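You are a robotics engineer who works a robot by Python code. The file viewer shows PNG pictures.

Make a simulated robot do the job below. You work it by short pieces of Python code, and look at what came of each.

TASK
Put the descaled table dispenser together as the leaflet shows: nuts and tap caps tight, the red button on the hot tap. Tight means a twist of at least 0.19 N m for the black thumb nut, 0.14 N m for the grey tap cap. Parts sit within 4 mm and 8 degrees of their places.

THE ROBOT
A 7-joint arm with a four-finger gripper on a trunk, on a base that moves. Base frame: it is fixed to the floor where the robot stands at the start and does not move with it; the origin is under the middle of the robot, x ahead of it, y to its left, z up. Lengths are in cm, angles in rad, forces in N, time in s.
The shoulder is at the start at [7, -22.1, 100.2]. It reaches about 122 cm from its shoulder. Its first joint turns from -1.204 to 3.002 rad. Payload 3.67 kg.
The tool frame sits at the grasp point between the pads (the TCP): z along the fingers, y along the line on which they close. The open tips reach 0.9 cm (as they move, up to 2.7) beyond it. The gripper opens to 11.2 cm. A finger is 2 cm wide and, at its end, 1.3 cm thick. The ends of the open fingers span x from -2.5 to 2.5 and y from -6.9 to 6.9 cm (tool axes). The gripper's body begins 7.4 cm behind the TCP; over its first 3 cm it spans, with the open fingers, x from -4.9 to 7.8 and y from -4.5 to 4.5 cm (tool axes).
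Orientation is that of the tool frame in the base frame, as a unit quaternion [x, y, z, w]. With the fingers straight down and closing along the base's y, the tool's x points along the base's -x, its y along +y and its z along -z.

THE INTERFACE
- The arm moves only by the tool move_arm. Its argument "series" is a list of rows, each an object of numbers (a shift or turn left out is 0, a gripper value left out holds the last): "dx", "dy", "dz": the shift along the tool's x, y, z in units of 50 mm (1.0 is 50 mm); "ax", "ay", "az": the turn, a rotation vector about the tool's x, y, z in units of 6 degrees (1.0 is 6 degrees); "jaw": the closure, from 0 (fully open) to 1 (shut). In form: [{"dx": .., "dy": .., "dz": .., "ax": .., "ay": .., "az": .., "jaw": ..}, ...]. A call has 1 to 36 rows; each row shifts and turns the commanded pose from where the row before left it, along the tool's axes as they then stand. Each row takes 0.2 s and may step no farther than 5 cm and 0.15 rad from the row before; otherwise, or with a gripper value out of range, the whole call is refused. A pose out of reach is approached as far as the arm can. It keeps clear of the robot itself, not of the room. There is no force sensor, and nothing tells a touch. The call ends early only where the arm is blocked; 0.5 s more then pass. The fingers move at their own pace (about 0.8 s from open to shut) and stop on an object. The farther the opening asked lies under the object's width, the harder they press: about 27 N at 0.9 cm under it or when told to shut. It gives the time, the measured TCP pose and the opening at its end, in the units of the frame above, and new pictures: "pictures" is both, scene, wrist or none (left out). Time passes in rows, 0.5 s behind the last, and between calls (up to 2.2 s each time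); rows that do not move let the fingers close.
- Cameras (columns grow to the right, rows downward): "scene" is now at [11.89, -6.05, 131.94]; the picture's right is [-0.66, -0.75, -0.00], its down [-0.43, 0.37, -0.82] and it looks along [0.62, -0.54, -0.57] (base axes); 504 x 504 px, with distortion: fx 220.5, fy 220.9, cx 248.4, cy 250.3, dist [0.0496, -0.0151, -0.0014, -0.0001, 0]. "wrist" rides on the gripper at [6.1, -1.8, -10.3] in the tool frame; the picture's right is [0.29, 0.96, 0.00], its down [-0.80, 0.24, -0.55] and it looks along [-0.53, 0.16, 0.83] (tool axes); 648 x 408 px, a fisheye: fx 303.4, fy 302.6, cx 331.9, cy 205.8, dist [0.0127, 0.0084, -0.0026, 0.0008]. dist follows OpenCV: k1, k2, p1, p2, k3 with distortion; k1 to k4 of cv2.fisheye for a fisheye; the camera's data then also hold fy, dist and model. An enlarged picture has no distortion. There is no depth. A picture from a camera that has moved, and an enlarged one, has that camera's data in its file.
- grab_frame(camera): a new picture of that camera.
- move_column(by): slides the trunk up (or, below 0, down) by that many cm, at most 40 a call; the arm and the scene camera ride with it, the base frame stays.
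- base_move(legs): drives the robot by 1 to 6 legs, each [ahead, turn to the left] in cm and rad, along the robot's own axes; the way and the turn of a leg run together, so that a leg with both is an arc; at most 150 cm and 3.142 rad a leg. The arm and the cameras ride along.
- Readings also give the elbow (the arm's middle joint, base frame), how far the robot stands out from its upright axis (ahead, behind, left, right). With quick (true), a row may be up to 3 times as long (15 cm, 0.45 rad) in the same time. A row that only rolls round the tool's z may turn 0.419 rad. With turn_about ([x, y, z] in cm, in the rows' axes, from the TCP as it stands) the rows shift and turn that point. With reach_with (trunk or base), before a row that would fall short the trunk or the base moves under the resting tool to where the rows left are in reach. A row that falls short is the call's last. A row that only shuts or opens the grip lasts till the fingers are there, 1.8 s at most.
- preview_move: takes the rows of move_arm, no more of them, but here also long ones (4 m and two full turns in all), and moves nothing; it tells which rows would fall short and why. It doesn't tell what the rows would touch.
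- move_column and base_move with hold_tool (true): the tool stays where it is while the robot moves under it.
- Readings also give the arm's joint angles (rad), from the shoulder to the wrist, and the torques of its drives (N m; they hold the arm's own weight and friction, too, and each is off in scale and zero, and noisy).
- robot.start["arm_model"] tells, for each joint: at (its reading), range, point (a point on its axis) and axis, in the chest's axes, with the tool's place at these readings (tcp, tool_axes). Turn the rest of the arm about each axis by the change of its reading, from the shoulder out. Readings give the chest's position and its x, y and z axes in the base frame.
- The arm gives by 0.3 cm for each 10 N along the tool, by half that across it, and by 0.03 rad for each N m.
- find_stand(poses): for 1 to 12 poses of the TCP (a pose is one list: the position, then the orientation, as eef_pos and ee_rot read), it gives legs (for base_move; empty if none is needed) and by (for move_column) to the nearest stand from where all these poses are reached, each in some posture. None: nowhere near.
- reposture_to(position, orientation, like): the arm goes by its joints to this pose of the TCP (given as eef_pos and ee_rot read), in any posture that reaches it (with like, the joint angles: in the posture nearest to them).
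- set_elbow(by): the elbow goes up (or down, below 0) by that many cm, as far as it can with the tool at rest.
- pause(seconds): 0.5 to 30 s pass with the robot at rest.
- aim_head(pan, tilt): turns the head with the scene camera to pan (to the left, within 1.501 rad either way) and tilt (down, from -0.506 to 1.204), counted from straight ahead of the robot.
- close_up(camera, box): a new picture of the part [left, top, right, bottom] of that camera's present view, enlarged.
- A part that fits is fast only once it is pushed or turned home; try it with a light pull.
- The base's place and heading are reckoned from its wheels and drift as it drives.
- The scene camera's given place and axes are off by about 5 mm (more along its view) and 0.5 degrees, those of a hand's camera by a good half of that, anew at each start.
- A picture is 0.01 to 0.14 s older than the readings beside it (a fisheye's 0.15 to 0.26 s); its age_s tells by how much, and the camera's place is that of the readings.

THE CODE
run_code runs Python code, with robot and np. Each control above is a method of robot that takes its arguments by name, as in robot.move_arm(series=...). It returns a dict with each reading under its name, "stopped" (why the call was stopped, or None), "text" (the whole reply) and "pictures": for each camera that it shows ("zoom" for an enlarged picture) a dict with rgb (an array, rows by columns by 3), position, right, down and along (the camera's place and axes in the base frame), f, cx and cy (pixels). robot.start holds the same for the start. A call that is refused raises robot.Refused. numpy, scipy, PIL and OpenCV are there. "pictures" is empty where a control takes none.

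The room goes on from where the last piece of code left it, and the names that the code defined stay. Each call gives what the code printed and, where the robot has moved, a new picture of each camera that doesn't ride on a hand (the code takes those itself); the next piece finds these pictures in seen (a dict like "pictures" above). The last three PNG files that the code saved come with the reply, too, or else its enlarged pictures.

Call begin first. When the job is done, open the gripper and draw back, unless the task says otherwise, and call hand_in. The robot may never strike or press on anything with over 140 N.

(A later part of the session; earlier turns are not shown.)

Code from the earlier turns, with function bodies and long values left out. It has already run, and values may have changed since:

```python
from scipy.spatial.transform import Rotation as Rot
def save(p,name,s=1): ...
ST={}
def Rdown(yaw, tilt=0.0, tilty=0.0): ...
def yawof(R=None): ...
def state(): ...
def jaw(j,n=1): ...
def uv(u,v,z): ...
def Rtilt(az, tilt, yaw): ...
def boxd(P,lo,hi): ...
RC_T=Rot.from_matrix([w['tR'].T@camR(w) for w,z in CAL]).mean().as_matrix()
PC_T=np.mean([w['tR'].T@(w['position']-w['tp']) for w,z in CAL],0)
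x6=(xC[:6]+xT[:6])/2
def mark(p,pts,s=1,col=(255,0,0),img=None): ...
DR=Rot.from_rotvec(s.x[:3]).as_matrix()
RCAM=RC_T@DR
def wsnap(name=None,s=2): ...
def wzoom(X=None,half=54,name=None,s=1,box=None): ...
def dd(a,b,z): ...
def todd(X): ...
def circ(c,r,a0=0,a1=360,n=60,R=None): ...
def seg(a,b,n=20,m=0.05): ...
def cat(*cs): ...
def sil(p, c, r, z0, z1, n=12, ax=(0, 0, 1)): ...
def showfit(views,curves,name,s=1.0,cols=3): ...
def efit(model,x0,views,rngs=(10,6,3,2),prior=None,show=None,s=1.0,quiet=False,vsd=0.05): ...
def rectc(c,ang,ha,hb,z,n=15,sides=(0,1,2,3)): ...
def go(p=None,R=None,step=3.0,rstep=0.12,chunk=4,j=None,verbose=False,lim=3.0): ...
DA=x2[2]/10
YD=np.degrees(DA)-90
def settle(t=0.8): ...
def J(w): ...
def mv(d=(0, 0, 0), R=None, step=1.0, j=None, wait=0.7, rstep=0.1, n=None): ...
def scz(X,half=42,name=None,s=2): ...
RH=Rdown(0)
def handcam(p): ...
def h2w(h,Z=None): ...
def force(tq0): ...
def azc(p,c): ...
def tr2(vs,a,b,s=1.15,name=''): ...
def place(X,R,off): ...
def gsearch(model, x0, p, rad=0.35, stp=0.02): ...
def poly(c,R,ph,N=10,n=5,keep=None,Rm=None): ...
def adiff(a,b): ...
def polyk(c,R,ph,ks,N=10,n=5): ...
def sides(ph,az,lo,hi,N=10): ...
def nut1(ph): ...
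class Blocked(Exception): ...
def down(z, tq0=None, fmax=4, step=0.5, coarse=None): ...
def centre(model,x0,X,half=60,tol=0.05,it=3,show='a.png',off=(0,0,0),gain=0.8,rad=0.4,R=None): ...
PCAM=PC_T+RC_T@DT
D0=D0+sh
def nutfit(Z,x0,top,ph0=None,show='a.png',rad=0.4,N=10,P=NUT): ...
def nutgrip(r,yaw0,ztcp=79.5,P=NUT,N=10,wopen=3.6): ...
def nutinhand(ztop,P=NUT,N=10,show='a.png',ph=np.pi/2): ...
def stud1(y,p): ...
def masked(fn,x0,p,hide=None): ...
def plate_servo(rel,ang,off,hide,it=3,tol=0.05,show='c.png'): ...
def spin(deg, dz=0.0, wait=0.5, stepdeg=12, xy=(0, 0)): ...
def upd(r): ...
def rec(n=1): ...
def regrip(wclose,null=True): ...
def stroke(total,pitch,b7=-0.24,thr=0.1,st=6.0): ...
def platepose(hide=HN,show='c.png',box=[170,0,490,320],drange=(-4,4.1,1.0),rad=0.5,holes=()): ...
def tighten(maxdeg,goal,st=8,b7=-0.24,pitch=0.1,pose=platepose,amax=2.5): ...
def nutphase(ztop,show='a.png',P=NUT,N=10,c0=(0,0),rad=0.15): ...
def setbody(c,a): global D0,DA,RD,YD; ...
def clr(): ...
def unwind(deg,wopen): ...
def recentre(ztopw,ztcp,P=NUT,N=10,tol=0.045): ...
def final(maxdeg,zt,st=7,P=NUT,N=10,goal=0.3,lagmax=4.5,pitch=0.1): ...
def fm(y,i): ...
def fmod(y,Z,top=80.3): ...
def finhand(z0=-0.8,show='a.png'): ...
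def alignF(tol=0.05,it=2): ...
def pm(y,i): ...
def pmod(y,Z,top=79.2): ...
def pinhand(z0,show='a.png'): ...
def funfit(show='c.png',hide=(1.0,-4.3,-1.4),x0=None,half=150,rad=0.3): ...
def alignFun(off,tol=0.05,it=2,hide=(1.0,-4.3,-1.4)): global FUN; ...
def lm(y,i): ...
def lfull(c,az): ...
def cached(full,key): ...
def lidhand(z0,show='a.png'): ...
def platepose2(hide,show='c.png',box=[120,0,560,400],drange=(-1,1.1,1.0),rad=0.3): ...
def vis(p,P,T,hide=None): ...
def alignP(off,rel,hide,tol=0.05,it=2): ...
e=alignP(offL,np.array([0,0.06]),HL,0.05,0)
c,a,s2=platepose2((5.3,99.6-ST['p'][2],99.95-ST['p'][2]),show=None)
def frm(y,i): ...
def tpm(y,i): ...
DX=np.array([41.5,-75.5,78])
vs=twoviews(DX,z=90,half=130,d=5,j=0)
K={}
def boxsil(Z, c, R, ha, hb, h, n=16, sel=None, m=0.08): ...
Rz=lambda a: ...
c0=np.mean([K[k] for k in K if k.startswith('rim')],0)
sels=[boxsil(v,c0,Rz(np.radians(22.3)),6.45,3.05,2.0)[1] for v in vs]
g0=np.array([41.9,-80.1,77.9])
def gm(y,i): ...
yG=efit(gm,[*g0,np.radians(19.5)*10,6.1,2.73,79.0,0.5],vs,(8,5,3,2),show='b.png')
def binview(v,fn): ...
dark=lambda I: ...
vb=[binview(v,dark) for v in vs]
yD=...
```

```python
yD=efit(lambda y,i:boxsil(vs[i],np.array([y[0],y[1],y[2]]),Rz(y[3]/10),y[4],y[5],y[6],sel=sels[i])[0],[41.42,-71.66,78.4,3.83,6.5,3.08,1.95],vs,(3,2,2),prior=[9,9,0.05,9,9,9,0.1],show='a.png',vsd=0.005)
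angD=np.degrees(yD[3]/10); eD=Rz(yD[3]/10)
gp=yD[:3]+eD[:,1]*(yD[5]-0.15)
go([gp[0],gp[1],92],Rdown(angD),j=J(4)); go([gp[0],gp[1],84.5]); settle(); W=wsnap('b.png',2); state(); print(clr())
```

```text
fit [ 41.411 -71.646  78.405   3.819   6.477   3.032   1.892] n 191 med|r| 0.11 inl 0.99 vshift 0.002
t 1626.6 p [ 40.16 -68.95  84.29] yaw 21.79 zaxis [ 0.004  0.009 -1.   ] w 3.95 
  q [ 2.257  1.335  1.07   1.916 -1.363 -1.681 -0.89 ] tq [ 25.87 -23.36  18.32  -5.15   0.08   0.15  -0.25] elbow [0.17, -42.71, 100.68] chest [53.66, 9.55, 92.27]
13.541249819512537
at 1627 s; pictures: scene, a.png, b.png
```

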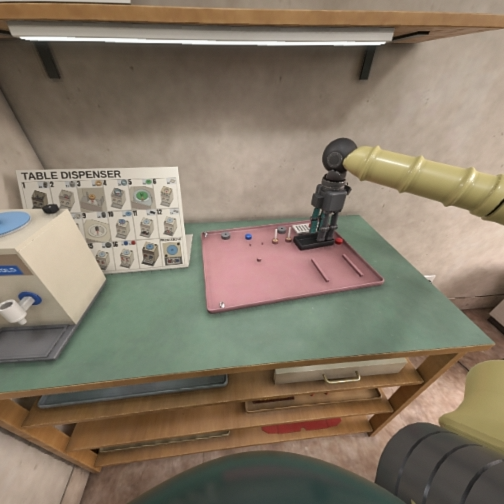

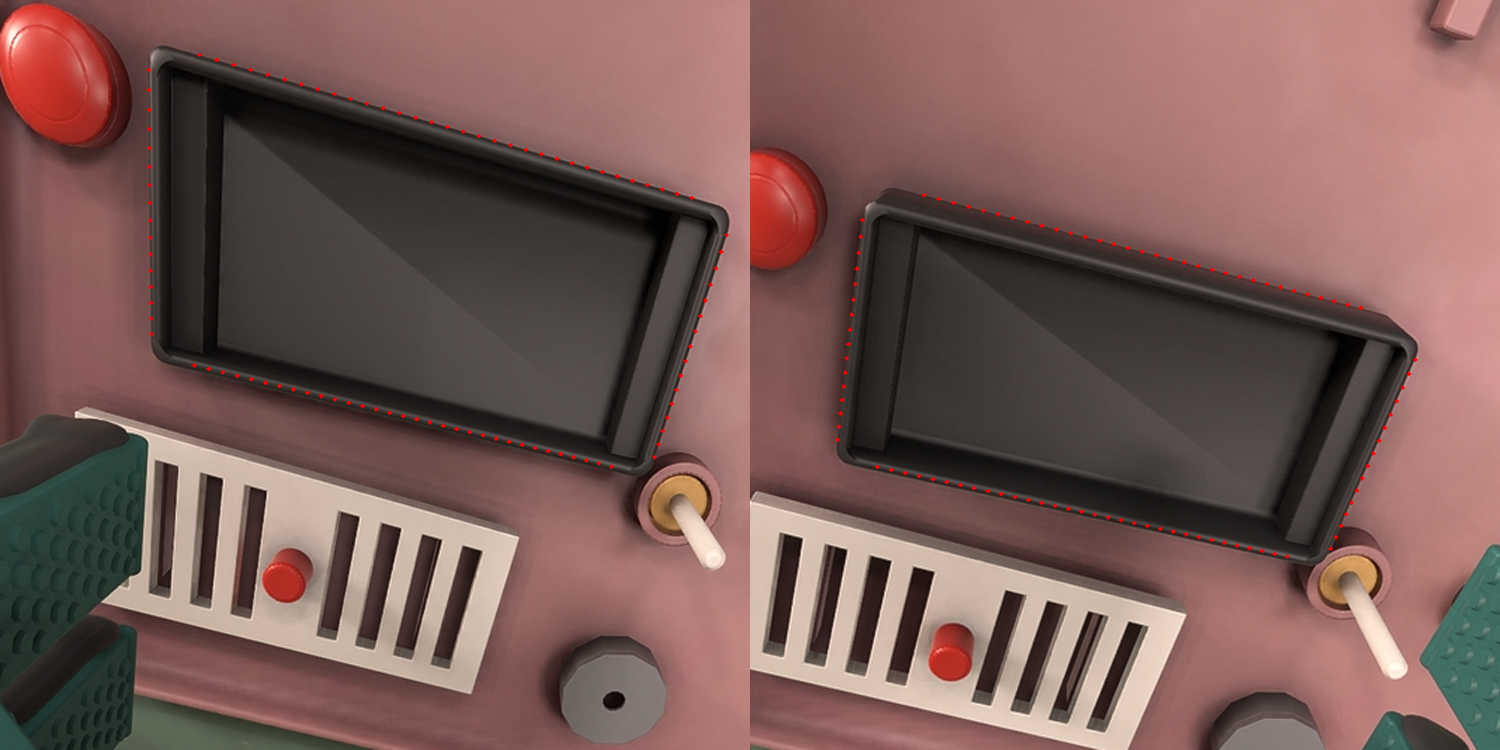

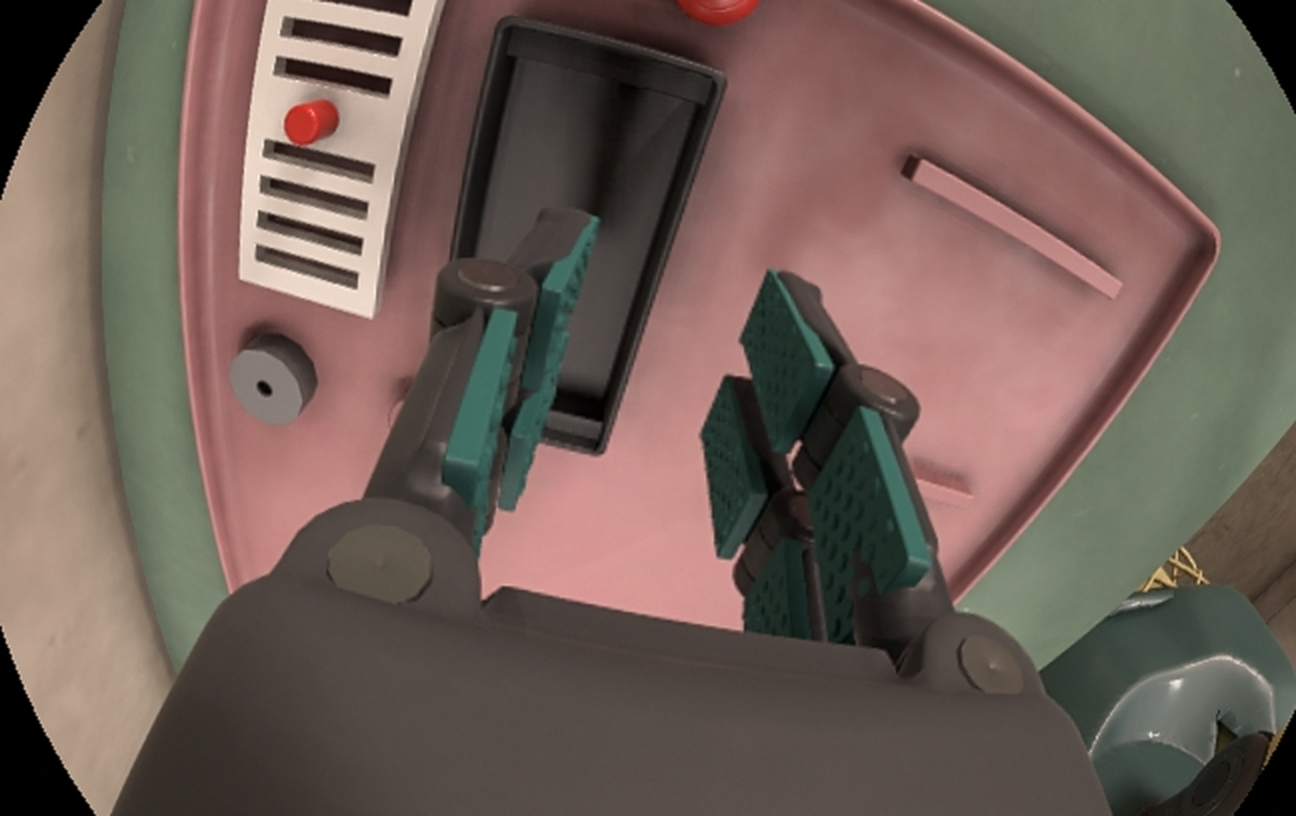

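```python
DT=dict(ha=6.49,hb=3.1,h=1.9)
def dtfit(c,ang,show='a.png',R=None,hand=False,box=[170,0,430,260],rngs=(6,4,3,2),free=(1,1,0.03,1,0.01,0.01)):
    W=wsnap(); Z=wzoom(box=box); V_=handcam(Z) if hand else Z
    def Rm(y): return Rot.from_rotvec([y[4]/10,y[5]/10,0]).as_matrix()@Rz(y[3]/10)
    y0=np.array([*c,np.radians(ang)*10,0,0]); (P,T),sel=boxsil(V_,y0[:3],Rm(y0),DT['ha'],DT['hb'],DT['h'])
    ok=vis(Z,np.array([h2w(p,Z) for p in P]) if hand else P,T)
    def m(y,i):
        (P,T),_=boxsil(V_,y[:3],Rm(y),DT['ha'],DT['hb'],DT['h'],sel=sel); return P[ok],T[ok]
    y=efit(m,y0,[V_],rngs,prior=free,show=show); ST['Z']=Z
    return y[:3],np.degrees(y[3]/10),np.degrees(y[4:]/10)
c,a,_=dtfit([41.44,-71.72,78.4],21.9); gp=c+Rz(np.radians(a))[:,1]*(DT['hb']-0.15); e=gp-ST['Z']['TP']; print(c,a,e)
mv([e[0],e[1],-2],Rdown(a),j=J(2.6)); tq0=down(80.1,step=0.5,fmax=3)
c,a,_=dtfit(c,a); gp=c+Rz(np.radians(a))[:,1]*(DT['hb']-0.15); e=gp-ST['Z']['TP']; print(c,a,e,yawof())
```

```text
Traceback (most recent call last):
  File "code142", line 11, in <module>
    c,a,_=dtfit([41.44,-71.72,78.4],21.9); gp=c+Rz(np.radians(a))[:,1]*(DT['hb']-0.15); e=gp-ST['Z']['TP']; print(c,a,e)
          ~~~~~^^^^^^^^^^^^^^^^^^^^^^^^^^
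  File "code142", line 3, in dtfit
    W=wsnap(); Z=wzoom(box=box); V_=handcam(Z) if hand else Z
  File "code21", line 32, in wsnap
    p=fixcam(robot.grab_frame(camera='wrist')['pictures']['wrist'])
  File "code21", line 28, in fixcam
    q['position']=pos+R@DT; q['right'],q['down'],q['along']=(R@DR).T
                      ~^~~
ValueError: matmul: Input operand 1 does not have enough dimensions (has 0, gufunc core with signature (n?,k),(k,m?)->(n?,m?) requires 1)
at 1627 s; pictures: none, as the robot has not moved
```

```python
DTR=dict(ha=6.49,hb=3.1,h=1.9)
DT=RC_T.T@(PCAM-PC_T); print(DT,x6,np.abs(RC_T@DR-RCAM).max())
def dtfit(c,ang,show='a.png',hand=False,box=[170,0,430,260],rngs=(6,4,3,2),free=(1,1,0.03,1,0.01,0.01),tl=(0,0)):
    W=wsnap(); Z=wzoom(box=box); V_=handcam(Z) if hand else Z
    def Rm(y): return Rot.from_rotvec([y[4]/10,y[5]/10,0]).as_matrix()@Rz(y[3]/10)
    y0=np.array([*c,np.radians(ang)*10,*np.radians(tl)*10]); (P,T),sel=boxsil(V_,y0[:3],Rm(y0),DTR['ha'],DTR['hb'],DTR['h'])
    ok=vis(Z,np.array([h2w(p,Z) for p in P]) if hand else P,T)
    def m(y,i):
        (P,T),_=boxsil(V_,y[:3],Rm(y),DTR['ha'],DTR['hb'],DTR['h'],sel=sel); return P[ok],T[ok]
    y=efit(m,y0,[V_],rngs,prior=free,show=show); ST['Z']=Z
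    return y[:3],np.degrees(y[3]/10),np.degrees(y[4:]/10)
c,a,_=dtfit([41.44,-71.72,78.4],21.9,show='b.png'); gp=c+Rz(np.radians(a))[:,1]*(DTR['hb']-0.15); e=gp-ST['Z']['TP']; print(c,a,e)
```

```text
[ 0.151 -0.045 -0.262] [ 0.001  0.004 -0.006  0.177  0.04  -0.179] 0.0
fit [ 41.48  -71.634  78.328   3.806   0.002  -0.002] n 69 med|r| 0.27 inl 0.97 
[ 41.48  -71.634  78.328] 21.808916303839588 [ 0.102  0.015 -5.919]
at 1627 s; pictures: b.png
```

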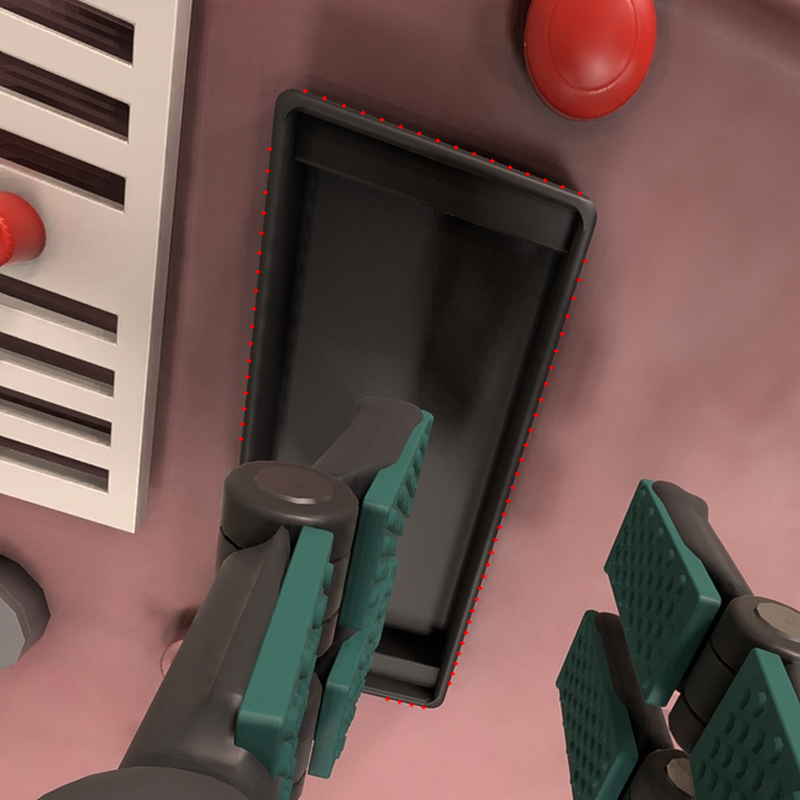

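```python
v=vs[0]; DTc=(v['TR']@RC_T).T@(v['position']-v['TP']-v['TR']@PC_T); print(DTc,DT); assert np.abs(DTc-DT).max()<1e-3
mv([e[0],e[1],-2],Rdown(a),j=J(2.6)); tq0=down(80.1,step=0.5,fmax=3)
c,a,_=dtfit(c,a,box=[150,0,470,320]); gp=c+Rz(np.radians(a))[:,1]*(DTR['hb']-0.15); e=gp-ST['Z']['TP']; print(c,a,e,yawof())
```

```text
[ 0.151 -0.045 -0.262] [ 0.151 -0.045 -0.262]
fit [ 41.482 -71.706  78.369   3.834  -0.001   0.001] n 65 med|r| 0.14 inl 0.97 
[ 41.482 -71.706  78.369] 21.96680833039859 [ 0.099  0.099 -1.748] 21.900847160534422
at 1633 s; pictures: scene, a.png
```

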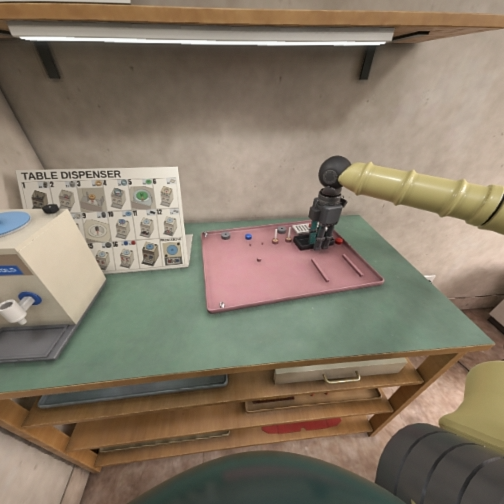

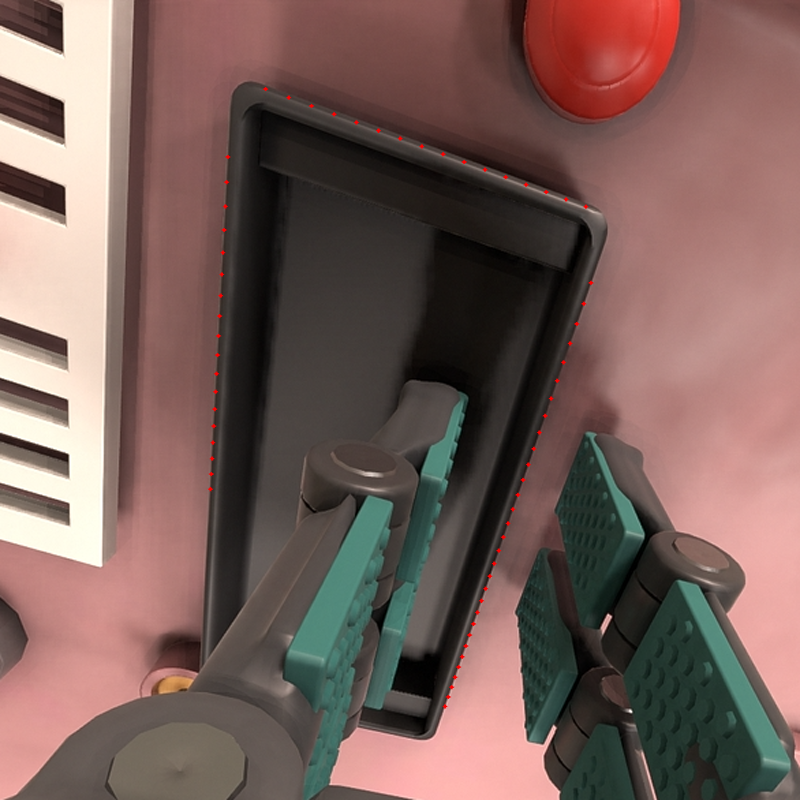

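```python
mv([0.08,0.08,0]); jaw(J(1.0)); settle(0.5); jaw(1); settle(0.7); W=wsnap(); zgD=W['TP'][2]; print(ST['w'],force(tq0)[:3],zgD)
mv([0,0,1.0],step=0.4); print(force(tq0)[:3]); mv([0,0,6],step=1)
cD,aD,tD=dtfit([0.05,-2.95,78.38-zgD],0,hand=True,box=[150,0,470,320],free=(1,1,0.05,1,0.3,0.1),rngs=(8,5,3,2)); print(cD,aD,tD); W=wsnap('b.png',2)
Zs=scz(ST['p']-[0,0,2],42,'c.png',2)
```

```text
0.33 [-0.331  0.612  0.273] 80.13771768254284
[-0.217  0.266  0.113]
fit [ 0.028 -2.953 -1.76   0.016  0.024 -0.043] n 44 med|r| 0.06 inl 1.00 
[ 0.028 -2.953 -1.76 ] 0.0942694562869166 [ 0.136 -0.247]
at 1641 s; pictures: scene, a.png, b.png, c.png
```

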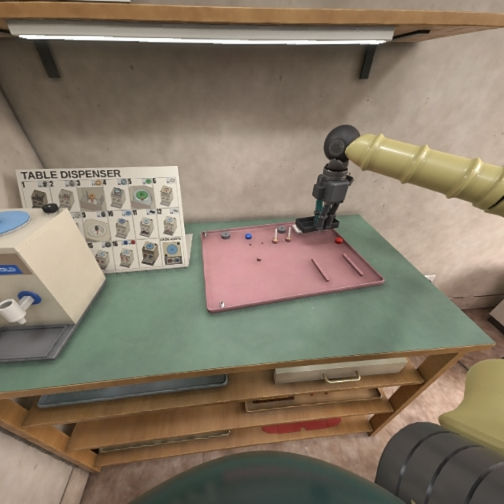

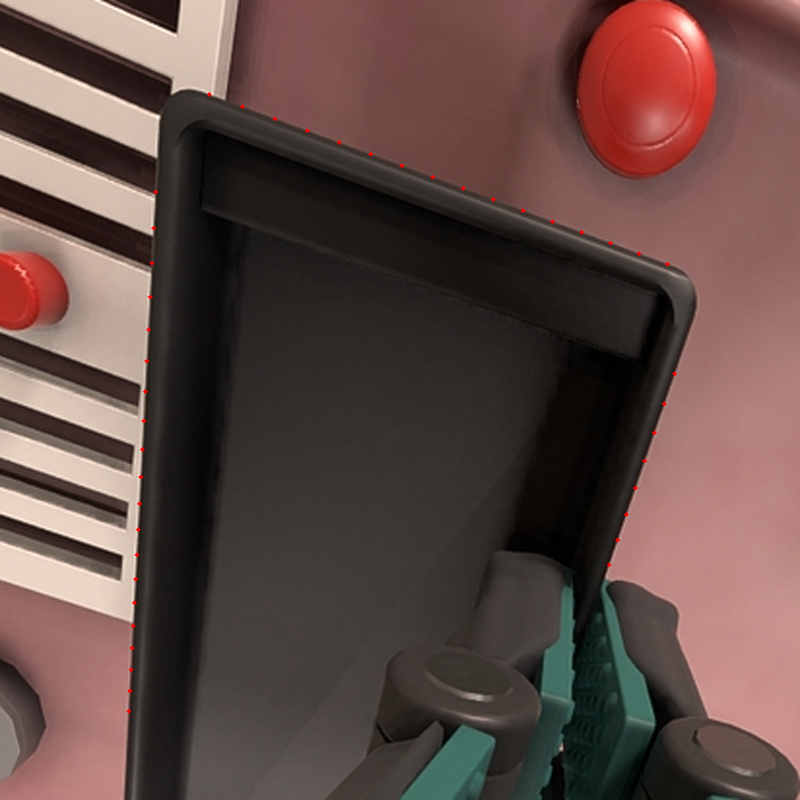

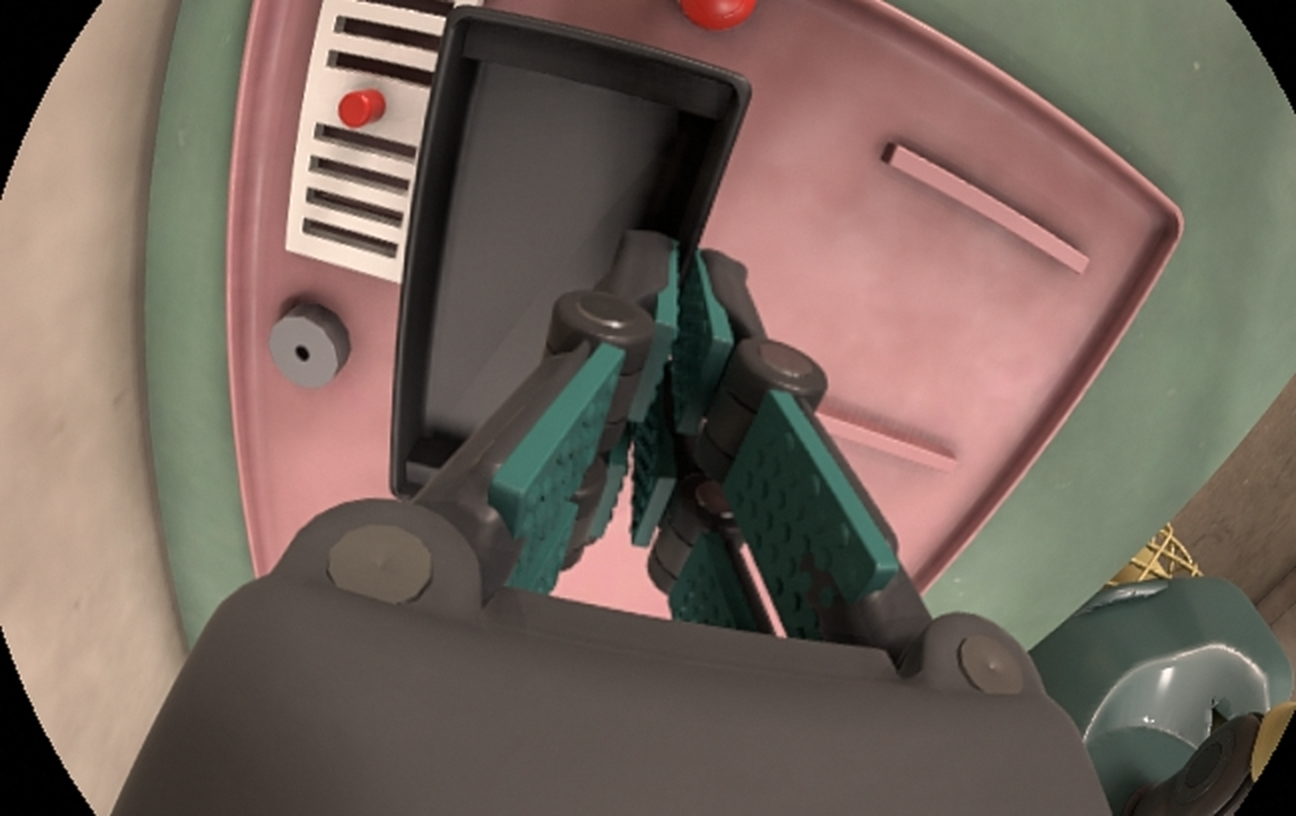

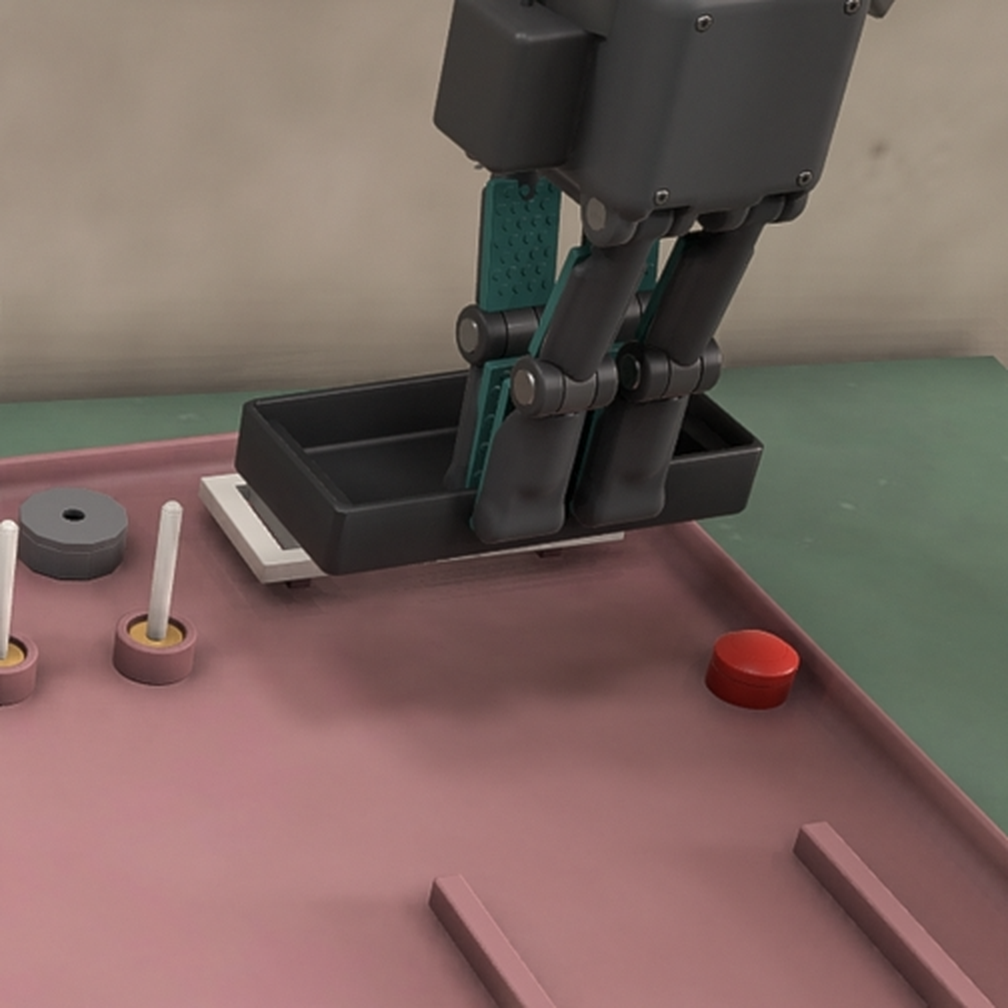

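```python
def boxpts(lo,hi,d=0.4):
    g=[np.linspace(l,h,max(2,int(np.ceil((h-l)/d))+1)) for l,h in zip(lo,hi)]; G_=np.stack(np.meshgrid(*g,indexing='ij'),-1)
    m=np.zeros(G_.shape[:3],bool); m[[0,-1]]=True; m[:,[0,-1]]=True; m[:,:,[0,-1]]=True; return G_[m]
def handcloud(w):
    # hand frame (x look direction, z up); generous
    P=[boxpts((-3.6,-4.5,7.4),(3.6,4.5,15)),boxpts((3.5,-2.6,7.4),(4.9,2.6,14)),boxpts((-8.6,-4.5,8.6),(-3.5,0.8,13.5))]
    for s in(-1,1):
        for z in np.arange(-2.8,7.5,0.3):
            if z<0.9: yi,yo,xo=w/2,w/2+1.35,2.5
            elif z<2.9: yi,yo,xo=w/2,w/2+2.0,2.8
            elif z<5.9: t=(z-2.9)/3; yi=w/2*(1-t)+1.5*t; yo=(w/2+2.0)*(1-t)+3.6*t; xo=2.5
            else: yi,yo,xo=1.5,4.0,3.3
            P.append(np.array([(x,s*y,z) for x in np.linspace(-xo,xo,13) for y in np.linspace(yi,yo,4)]))
    return np.vstack(P)
def hclear(p,R,w):
    Q=todd(p+handcloud(w)@RH@R.T); out={}
    def cyl(a,b,r,z0,z1): return float(np.hypot(np.maximum(np.hypot(Q[:,0]-a,Q[:,1]-b)-r,0),np.maximum(np.maximum(z0-Q[:,2],Q[:,2]-z1),0)).min())
    for nm,a in(('hot',4),('cold',-4)): out[nm]=round(min(cyl(a,11.46,1.3,85.8,89.4),cyl(a,11.46,0.55,84.0,86)),2)
    out['body']=round(float(boxd(Q,(-8.5,-7.5,0),(8.5,7.5,99.2))),2); out['nut']=round(cyl(6.59,5.59,1.4,99,100.65),2); out['lid']=round(min(cyl(0,0,5.15,99,100.05),cyl(0,0,1,99,101.8)),2); out['zmin']=round(float(Q[:,2].min()),2)
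    return out
offT=np.array([cD[0],cD[1]-3.1,cD[2]-2.0])   # middle of the rear bottom edge
for tl,s_ in((8,2),(8,2.4),(10,2),(12,1.5)):
    R=Rtilt(YD,tl,YD+90); p=place(dd(0,8.35+s_,77.2),R,offT); print(tl,s_,todd(p),hclear(p,R,0.33),hclear(p,R,2.0))
RT=Rtilt(YD,8,YD+90)
go([*ST['p'][:2],95]); go(uv(60,-58,96),Rdown(YD+90)); go(dd(-24,22,95)); go(dd(0,22,90),RT); go(dd(0,21,84)); settle(); state(); print(clr())
upd(robot.aim_head(pan=0.55,tilt=0.5)); W=wsnap('b.png',2)
```

```text
8 2 [-0.028 16.867 80.081] {'hot': 0.73, 'cold': 0.72, 'body': 5.94, 'nut': 8.71, 'lid': 9.96, 'zmin': 77.1} {'hot': 0.73, 'cold': 0.72, 'body': 5.94, 'nut': 8.71, 'lid': 9.96, 'zmin': 76.98}
8 2.4 [-0.028 17.267 80.081] {'hot': 1.12, 'cold': 1.11, 'body': 6.34, 'nut': 9.06, 'lid': 10.34, 'zmin': 77.1} {'hot': 1.12, 'cold': 1.11, 'body': 6.34, 'nut': 9.06, 'lid': 10.34, 'zmin': 76.98}
10 2 [-0.028 16.964 79.851] {'hot': 1.1, 'cold': 1.09, 'body': 6.32, 'nut': 9.33, 'lid': 10.61, 'zmin': 76.83} {'hot': 1.1, 'cold': 1.09, 'body': 6.32, 'nut': 9.33, 'lid': 10.61, 'zmin': 76.69}
12 1.5 [-0.028 16.552 79.619] {'hot': 0.97, 'cold': 0.96, 'body': 6.19, 'nut': 9.52, 'lid': 10.8, 'zmin': 76.57} {'hot': 0.97, 'cold': 0.96, 'body': 6.17, 'nut': 9.52, 'lid': 10.8, 'zmin': 76.39}
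t 1655.4 p [106.41 -16.1   83.97] yaw 10.01 zaxis [ 0.022 -0.136 -0.99 ] w 0.33 
  q [ 2.307 -0.178  1.269  1.752 -0.99  -1.166  0.456] tq [ 33.68  19.05  12.7  -12.74  -0.14   0.05  -0.23] elbow [67.27, -34.38, 125.27] chest [53.74, 9.68, 92.19]
11.078617877991142
at 1657 s; pictures: scene, b.png
```

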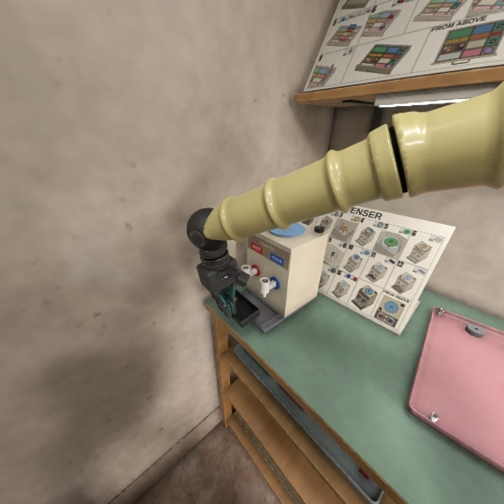

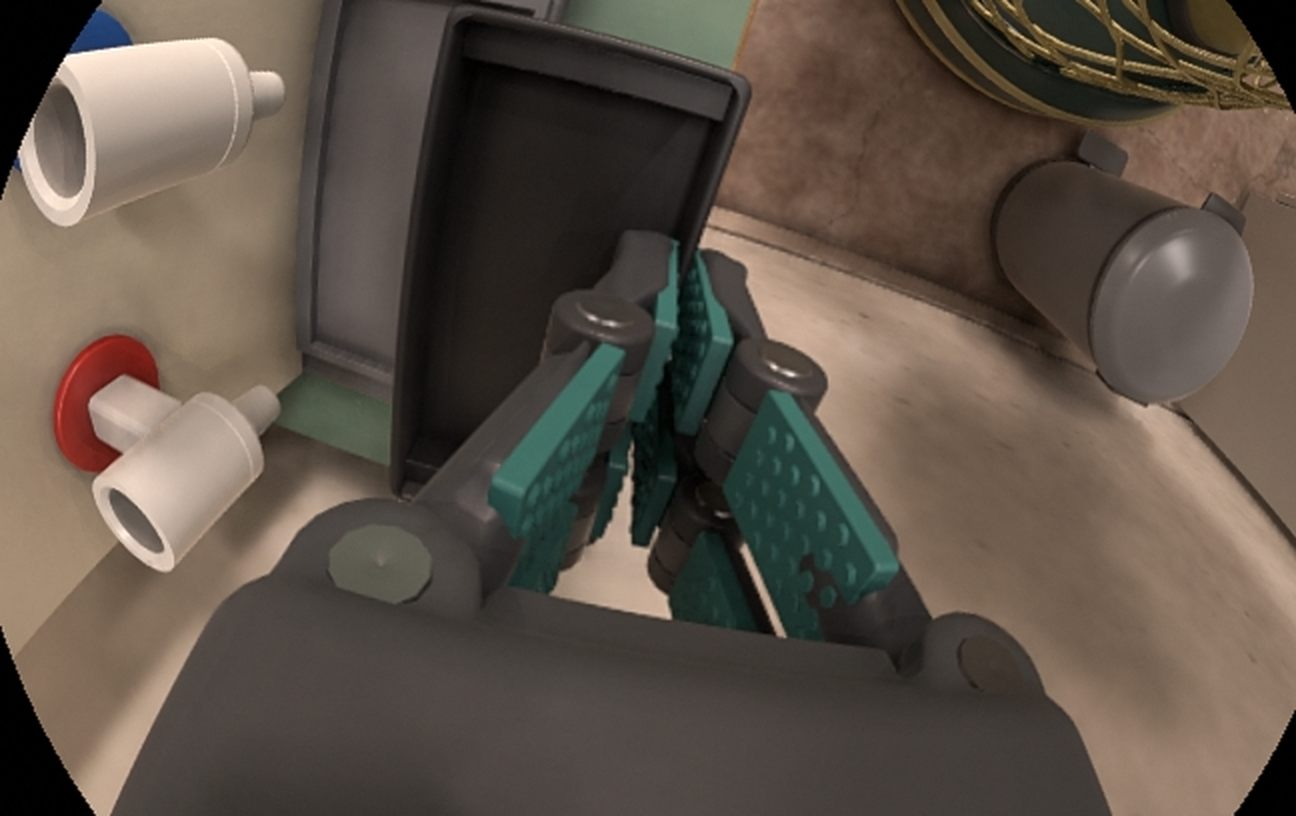

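```python
offT=np.array([cD[0],cD[1]+3.1,cD[2]-2.0])   # middle of the front bottom edge
for tl in(12,15,18,20,22):
    R=Rtilt(YD,tl,YD+90); p=place(dd(0,14.5,77.2),R,offT); print(tl,todd(p),hclear(p,R,0.33),hclear(p,R,2.6),hclear(p+[0,0,1],R,0.33))
def trayocc(Z,P,cD=cD):
    Ph=(P-Z['TP'])@Z['TR']@RH; c=RH@PCAM; ok=np.ones(len(P),bool)
    for z in np.linspace(cD[2]-2,cD[2],4):
        t=(z-c[2])/(Ph[:,2]-c[2]); Q=c+(Ph-c)*t[:,None]; ok&=~((np.abs(Q[:,0]-cD[0])<6.65)&(np.abs(Q[:,1]-cD[1])<3.25)&(t<1.02))
    return ok
def tapmodel(Z,c0,an,which=(1,-1)):
    parts=[]; E=Rz(an)
    for s in which:
        c=np.array([c0[0],c0[1],0])+E@np.array([4.0*s,11.46,89.33]); az=azc(Z,(dd(4*s,11.46,0))[:2])
        parts+=[circ(c,1.3,az+90,az+270,14),circ(c-[0,0,0.14],0.887,n=20),sil(Z,c[:2],1.3,86.2,89.1,10)]
    return cat(*parts)
W=wsnap(); Za=wzoom(box=[0,0,300,300])
P,T=cat(tapmodel(Za,D0,DA),rectc(dd(0,11.45,0),DA,6.65,3.24,77.6,30)); ok=trayocc(Za,P)&vis(Za,P,T)
save(mark(Za,P[ok],2),'a.png')
```

```text
12 [-0.028 15.138 80.908] {'hot': 0.0, 'cold': 0.0, 'body': 4.77, 'nut': 7.8, 'lid': 9.05, 'zmin': 77.85} {'hot': 0.0, 'cold': 0.0, 'body': 4.46, 'nut': 7.8, 'lid': 9.05, 'zmin': 77.62} {'hot': 0.0, 'cold': 0.0, 'body': 4.77, 'nut': 7.55, 'lid': 8.82, 'zmin': 78.85}
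15 [-0.028 15.331 80.87 ] {'hot': 0.2, 'cold': 0.19, 'body': 5.4, 'nut': 8.71, 'lid': 10.03, 'zmin': 77.77} {'hot': 0.2, 'cold': 0.19, 'body': 4.55, 'nut': 8.71, 'lid': 10.03, 'zmin': 77.48} {'hot': 0.47, 'cold': 0.45, 'body': 5.4, 'nut': 8.46, 'lid': 9.77, 'zmin': 78.77}
18 [-0.028 15.522 80.821] {'hot': 0.81, 'cold': 0.8, 'body': 5.72, 'nut': 9.65, 'lid': 10.98, 'zmin': 77.69} {'hot': 0.81, 'cold': 0.8, 'body': 4.64, 'nut': 9.65, 'lid': 10.98, 'zmin': 77.34} {'hot': 0.99, 'cold': 0.97, 'body': 5.72, 'nut': 9.35, 'lid': 10.67, 'zmin': 78.69}
20 [-0.028 15.648 80.783] {'hot': 1.23, 'cold': 1.22, 'body': 5.77, 'nut': 10.26, 'lid': 11.6, 'zmin': 77.63} {'hot': 1.23, 'cold': 1.22, 'body': 4.7, 'nut': 10.26, 'lid': 11.6, 'zmin': 77.25} {'hot': 1.35, 'cold': 1.34, 'body': 5.77, 'nut': 9.93, 'lid': 11.25, 'zmin': 78.63}
22 [-0.028 15.772 80.741] {'hot': 1.64, 'cold': 1.64, 'body': 5.82, 'nut': 10.86, 'lid': 12.19, 'zmin': 77.58} {'hot': 1.64, 'cold': 1.64, 'body': 4.77, 'nut': 10.86, 'lid': 12.19, 'zmin': 77.15} {'hot': 1.72, 'cold': 1.7, 'body': 5.82, 'nut': 10.49, 'lid': 11.82, 'zmin': 78.58}
at 1657 s; pictures: a.png
```

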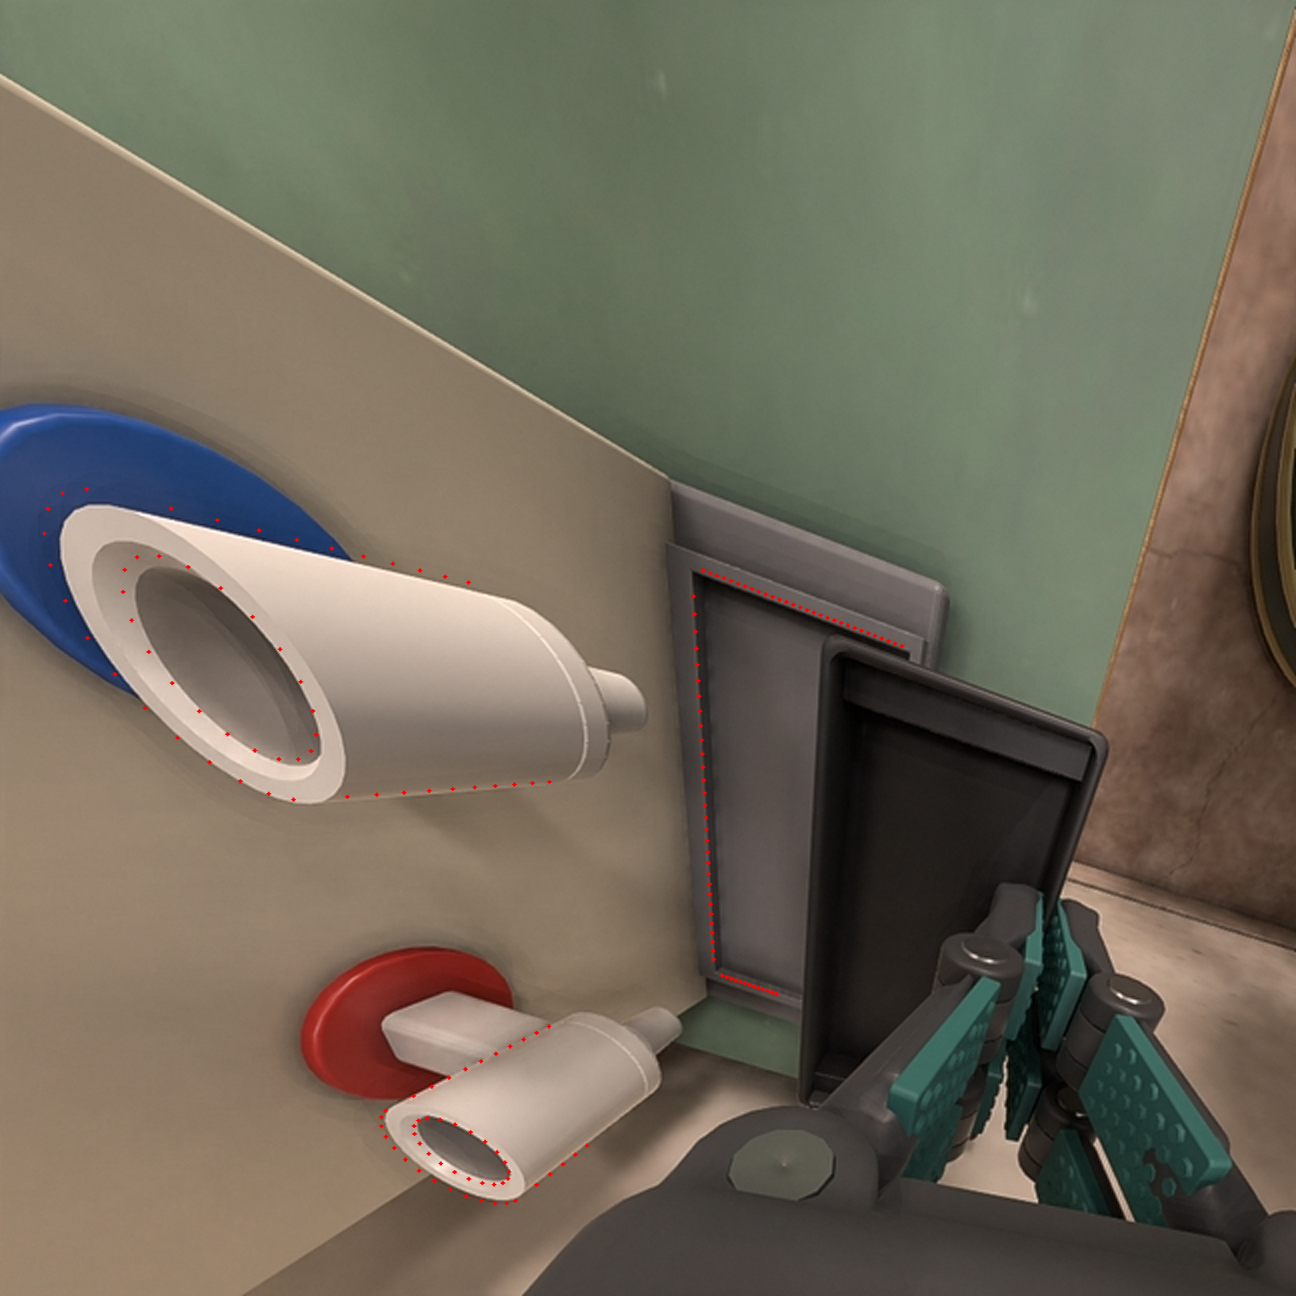

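```python
def bodyfit(box=[0,0,330,330],show='a.png',occ=None,which=(1,-1),frame=True,rngs=(10,6,3,2),pz=0.1,pang_=0.05):
    W=wsnap(); Z=wzoom(box=box)
    def full(y):
        an=DA+y[3]/10; c=D0+[y[0],y[1],0]; parts=[tapmodel(Z,c,an,which)]
        if frame: parts.append(rectc(c+Rz(an)@[0,11.45,0],an,6.65,3.24,77.62,16))
        P,T=cat(*parts); return P+[0,0,y[2]],T
    P,T=full(np.zeros(4)); ok=vis(Z,P,T)
    if occ: ok&=occ(Z,P)
    cp=Z['position']
    for s in(1,-1):
        for z in np.linspace(84.3,89.3,8):
            n=dd(4*s,11.46,z); t=(z-cp[2])/(P[:,2]-cp[2]); Q=cp+(P-cp)*t[:,None]; ok&=(P[:,2]>80)|(np.hypot(*(Q-n)[:,:2].T)>(1.4 if z>85.6 else 0.7))
    y=efit(lambda y,i:tuple(a[ok] for a in full(y)),np.zeros(4),[Z],rngs,prior=[1,1,pz,pang_],show=show); ST['Z']=Z
    return y
y=bodyfit(occ=trayocc,show=None)
RT=Rtilt(YD,19,YD+90); go(place(dd(0,18,79.0),RT,offT),RT); go(place(dd(0,14.5,78.6),RT,offT),step=1); settle()
y=bodyfit(occ=trayocc); Z=ST['Z']
def Terr(y,Z):
    e=[todd(h2w(offT+[s,0,0],Z)-y[:3]) for s in(-6.5,0,6.5)]; print('front bottom edge (cold end, middle, hot end)',np.round(e,2).tolist(),'body dang %.2f'%np.degrees(y[3]/10)); return e
Terr(y,Z); W=wsnap('b.png',2); Zs=scz(dd(0,12,82),42,'c.png',2)
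```

```text
fit [ 0.135 -0.087 -0.113  0.02 ] n 141 med|r| 0.26 inl 0.84 
fit [ 0.052 -0.243 -0.058  0.027] n 61 med|r| 0.24 inl 0.87 
front bottom edge (cold end, middle, hot end) [[-6.45, 14.76, 78.59], [0.05, 14.74, 78.61], [6.55, 14.72, 78.62]] body dang 0.15
at 1660 s; pictures: scene, a.png, b.png, c.png
```

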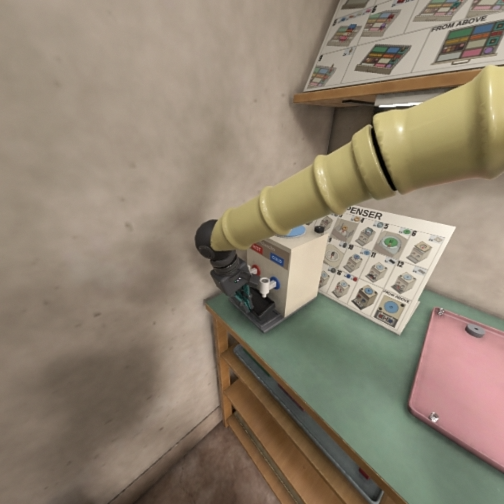

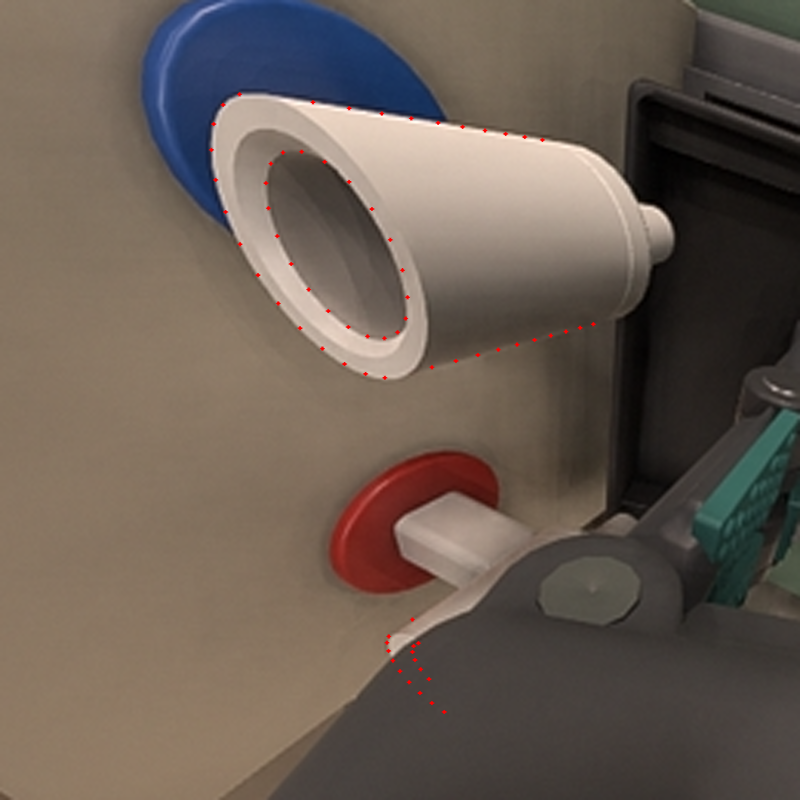

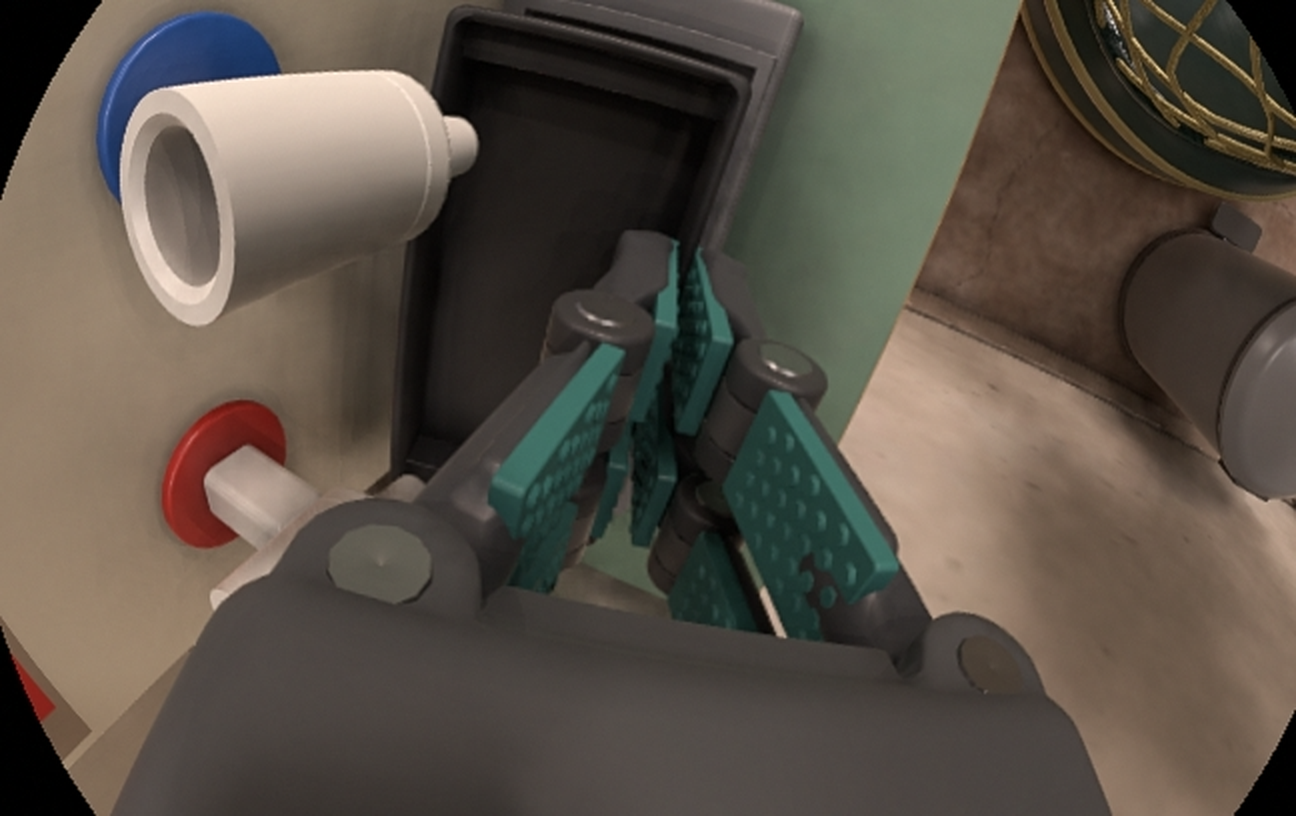

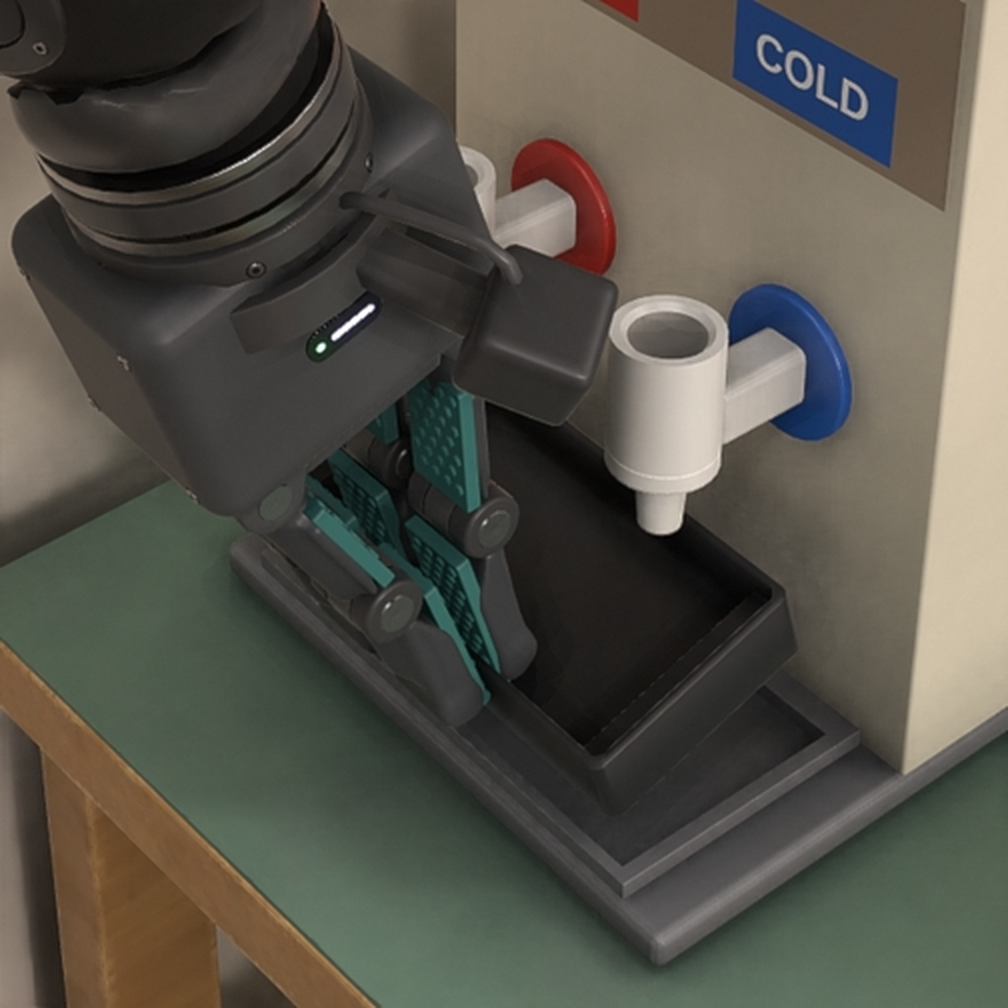

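```python
def cornerfit(show='a.png'):
    W=wsnap(); Z=wzoom(box=[250,0,410,160])
    def full(y):
        z=77.62; f=lambda a,b:dd(a+y[0],b+y[1],z)
        return cat(seg(f(-6.65,10),f(-6.65,14.69),20),seg(f(-7.05,10.5),f(-7.05,15.09),20),seg(f(-6.65,14.69),f(-1,14.69),20),seg(f(-7.05,15.09),f(-1,15.09),20))
    P,T=full([0,0]); ok=vis(Z,P,T)&trayocc(Z,P)
    x,sc=gsearch(lambda y:tuple(a[ok] for a in full(todd(D0+[y[0],y[1],0]))),[0,0],Z,0.35)
    y=efit(lambda y,i:tuple(a[ok] for a in full(y)),todd(D0+[x[0],x[1],0])[:2],[Z],(3,2),quiet=True)
    Q=[h2w([cD[0]-6.49,cD[1]+t,cD[2]],Z) for t in np.linspace(-3,3.1,20)]+[h2w([cD[0]+t,cD[1]+3.1,cD[2]],Z) for t in np.linspace(-6.49,-2,12)]
    im=mark(Z,full(y)[0][ok],2); save(mark(Z,Q,2,(0,255,0),im),show)
    e=[todd(h2w(offT+[s,0,0],Z))-[y[0],y[1],0] for s in(-6.5,0,6.5)]; print('frame off',y,'sc %.2f'%sc,'front bottom edge',np.round(e,2).tolist()); return e[1]
e=cornerfit()
```

```text
frame off [-0.044 -0.082] sc 0.98 front bottom edge [[-6.4, 14.59, 78.53], [0.1, 14.57, 78.55], [6.6, 14.55, 78.56]]
at 1660 s; pictures: a.png
```

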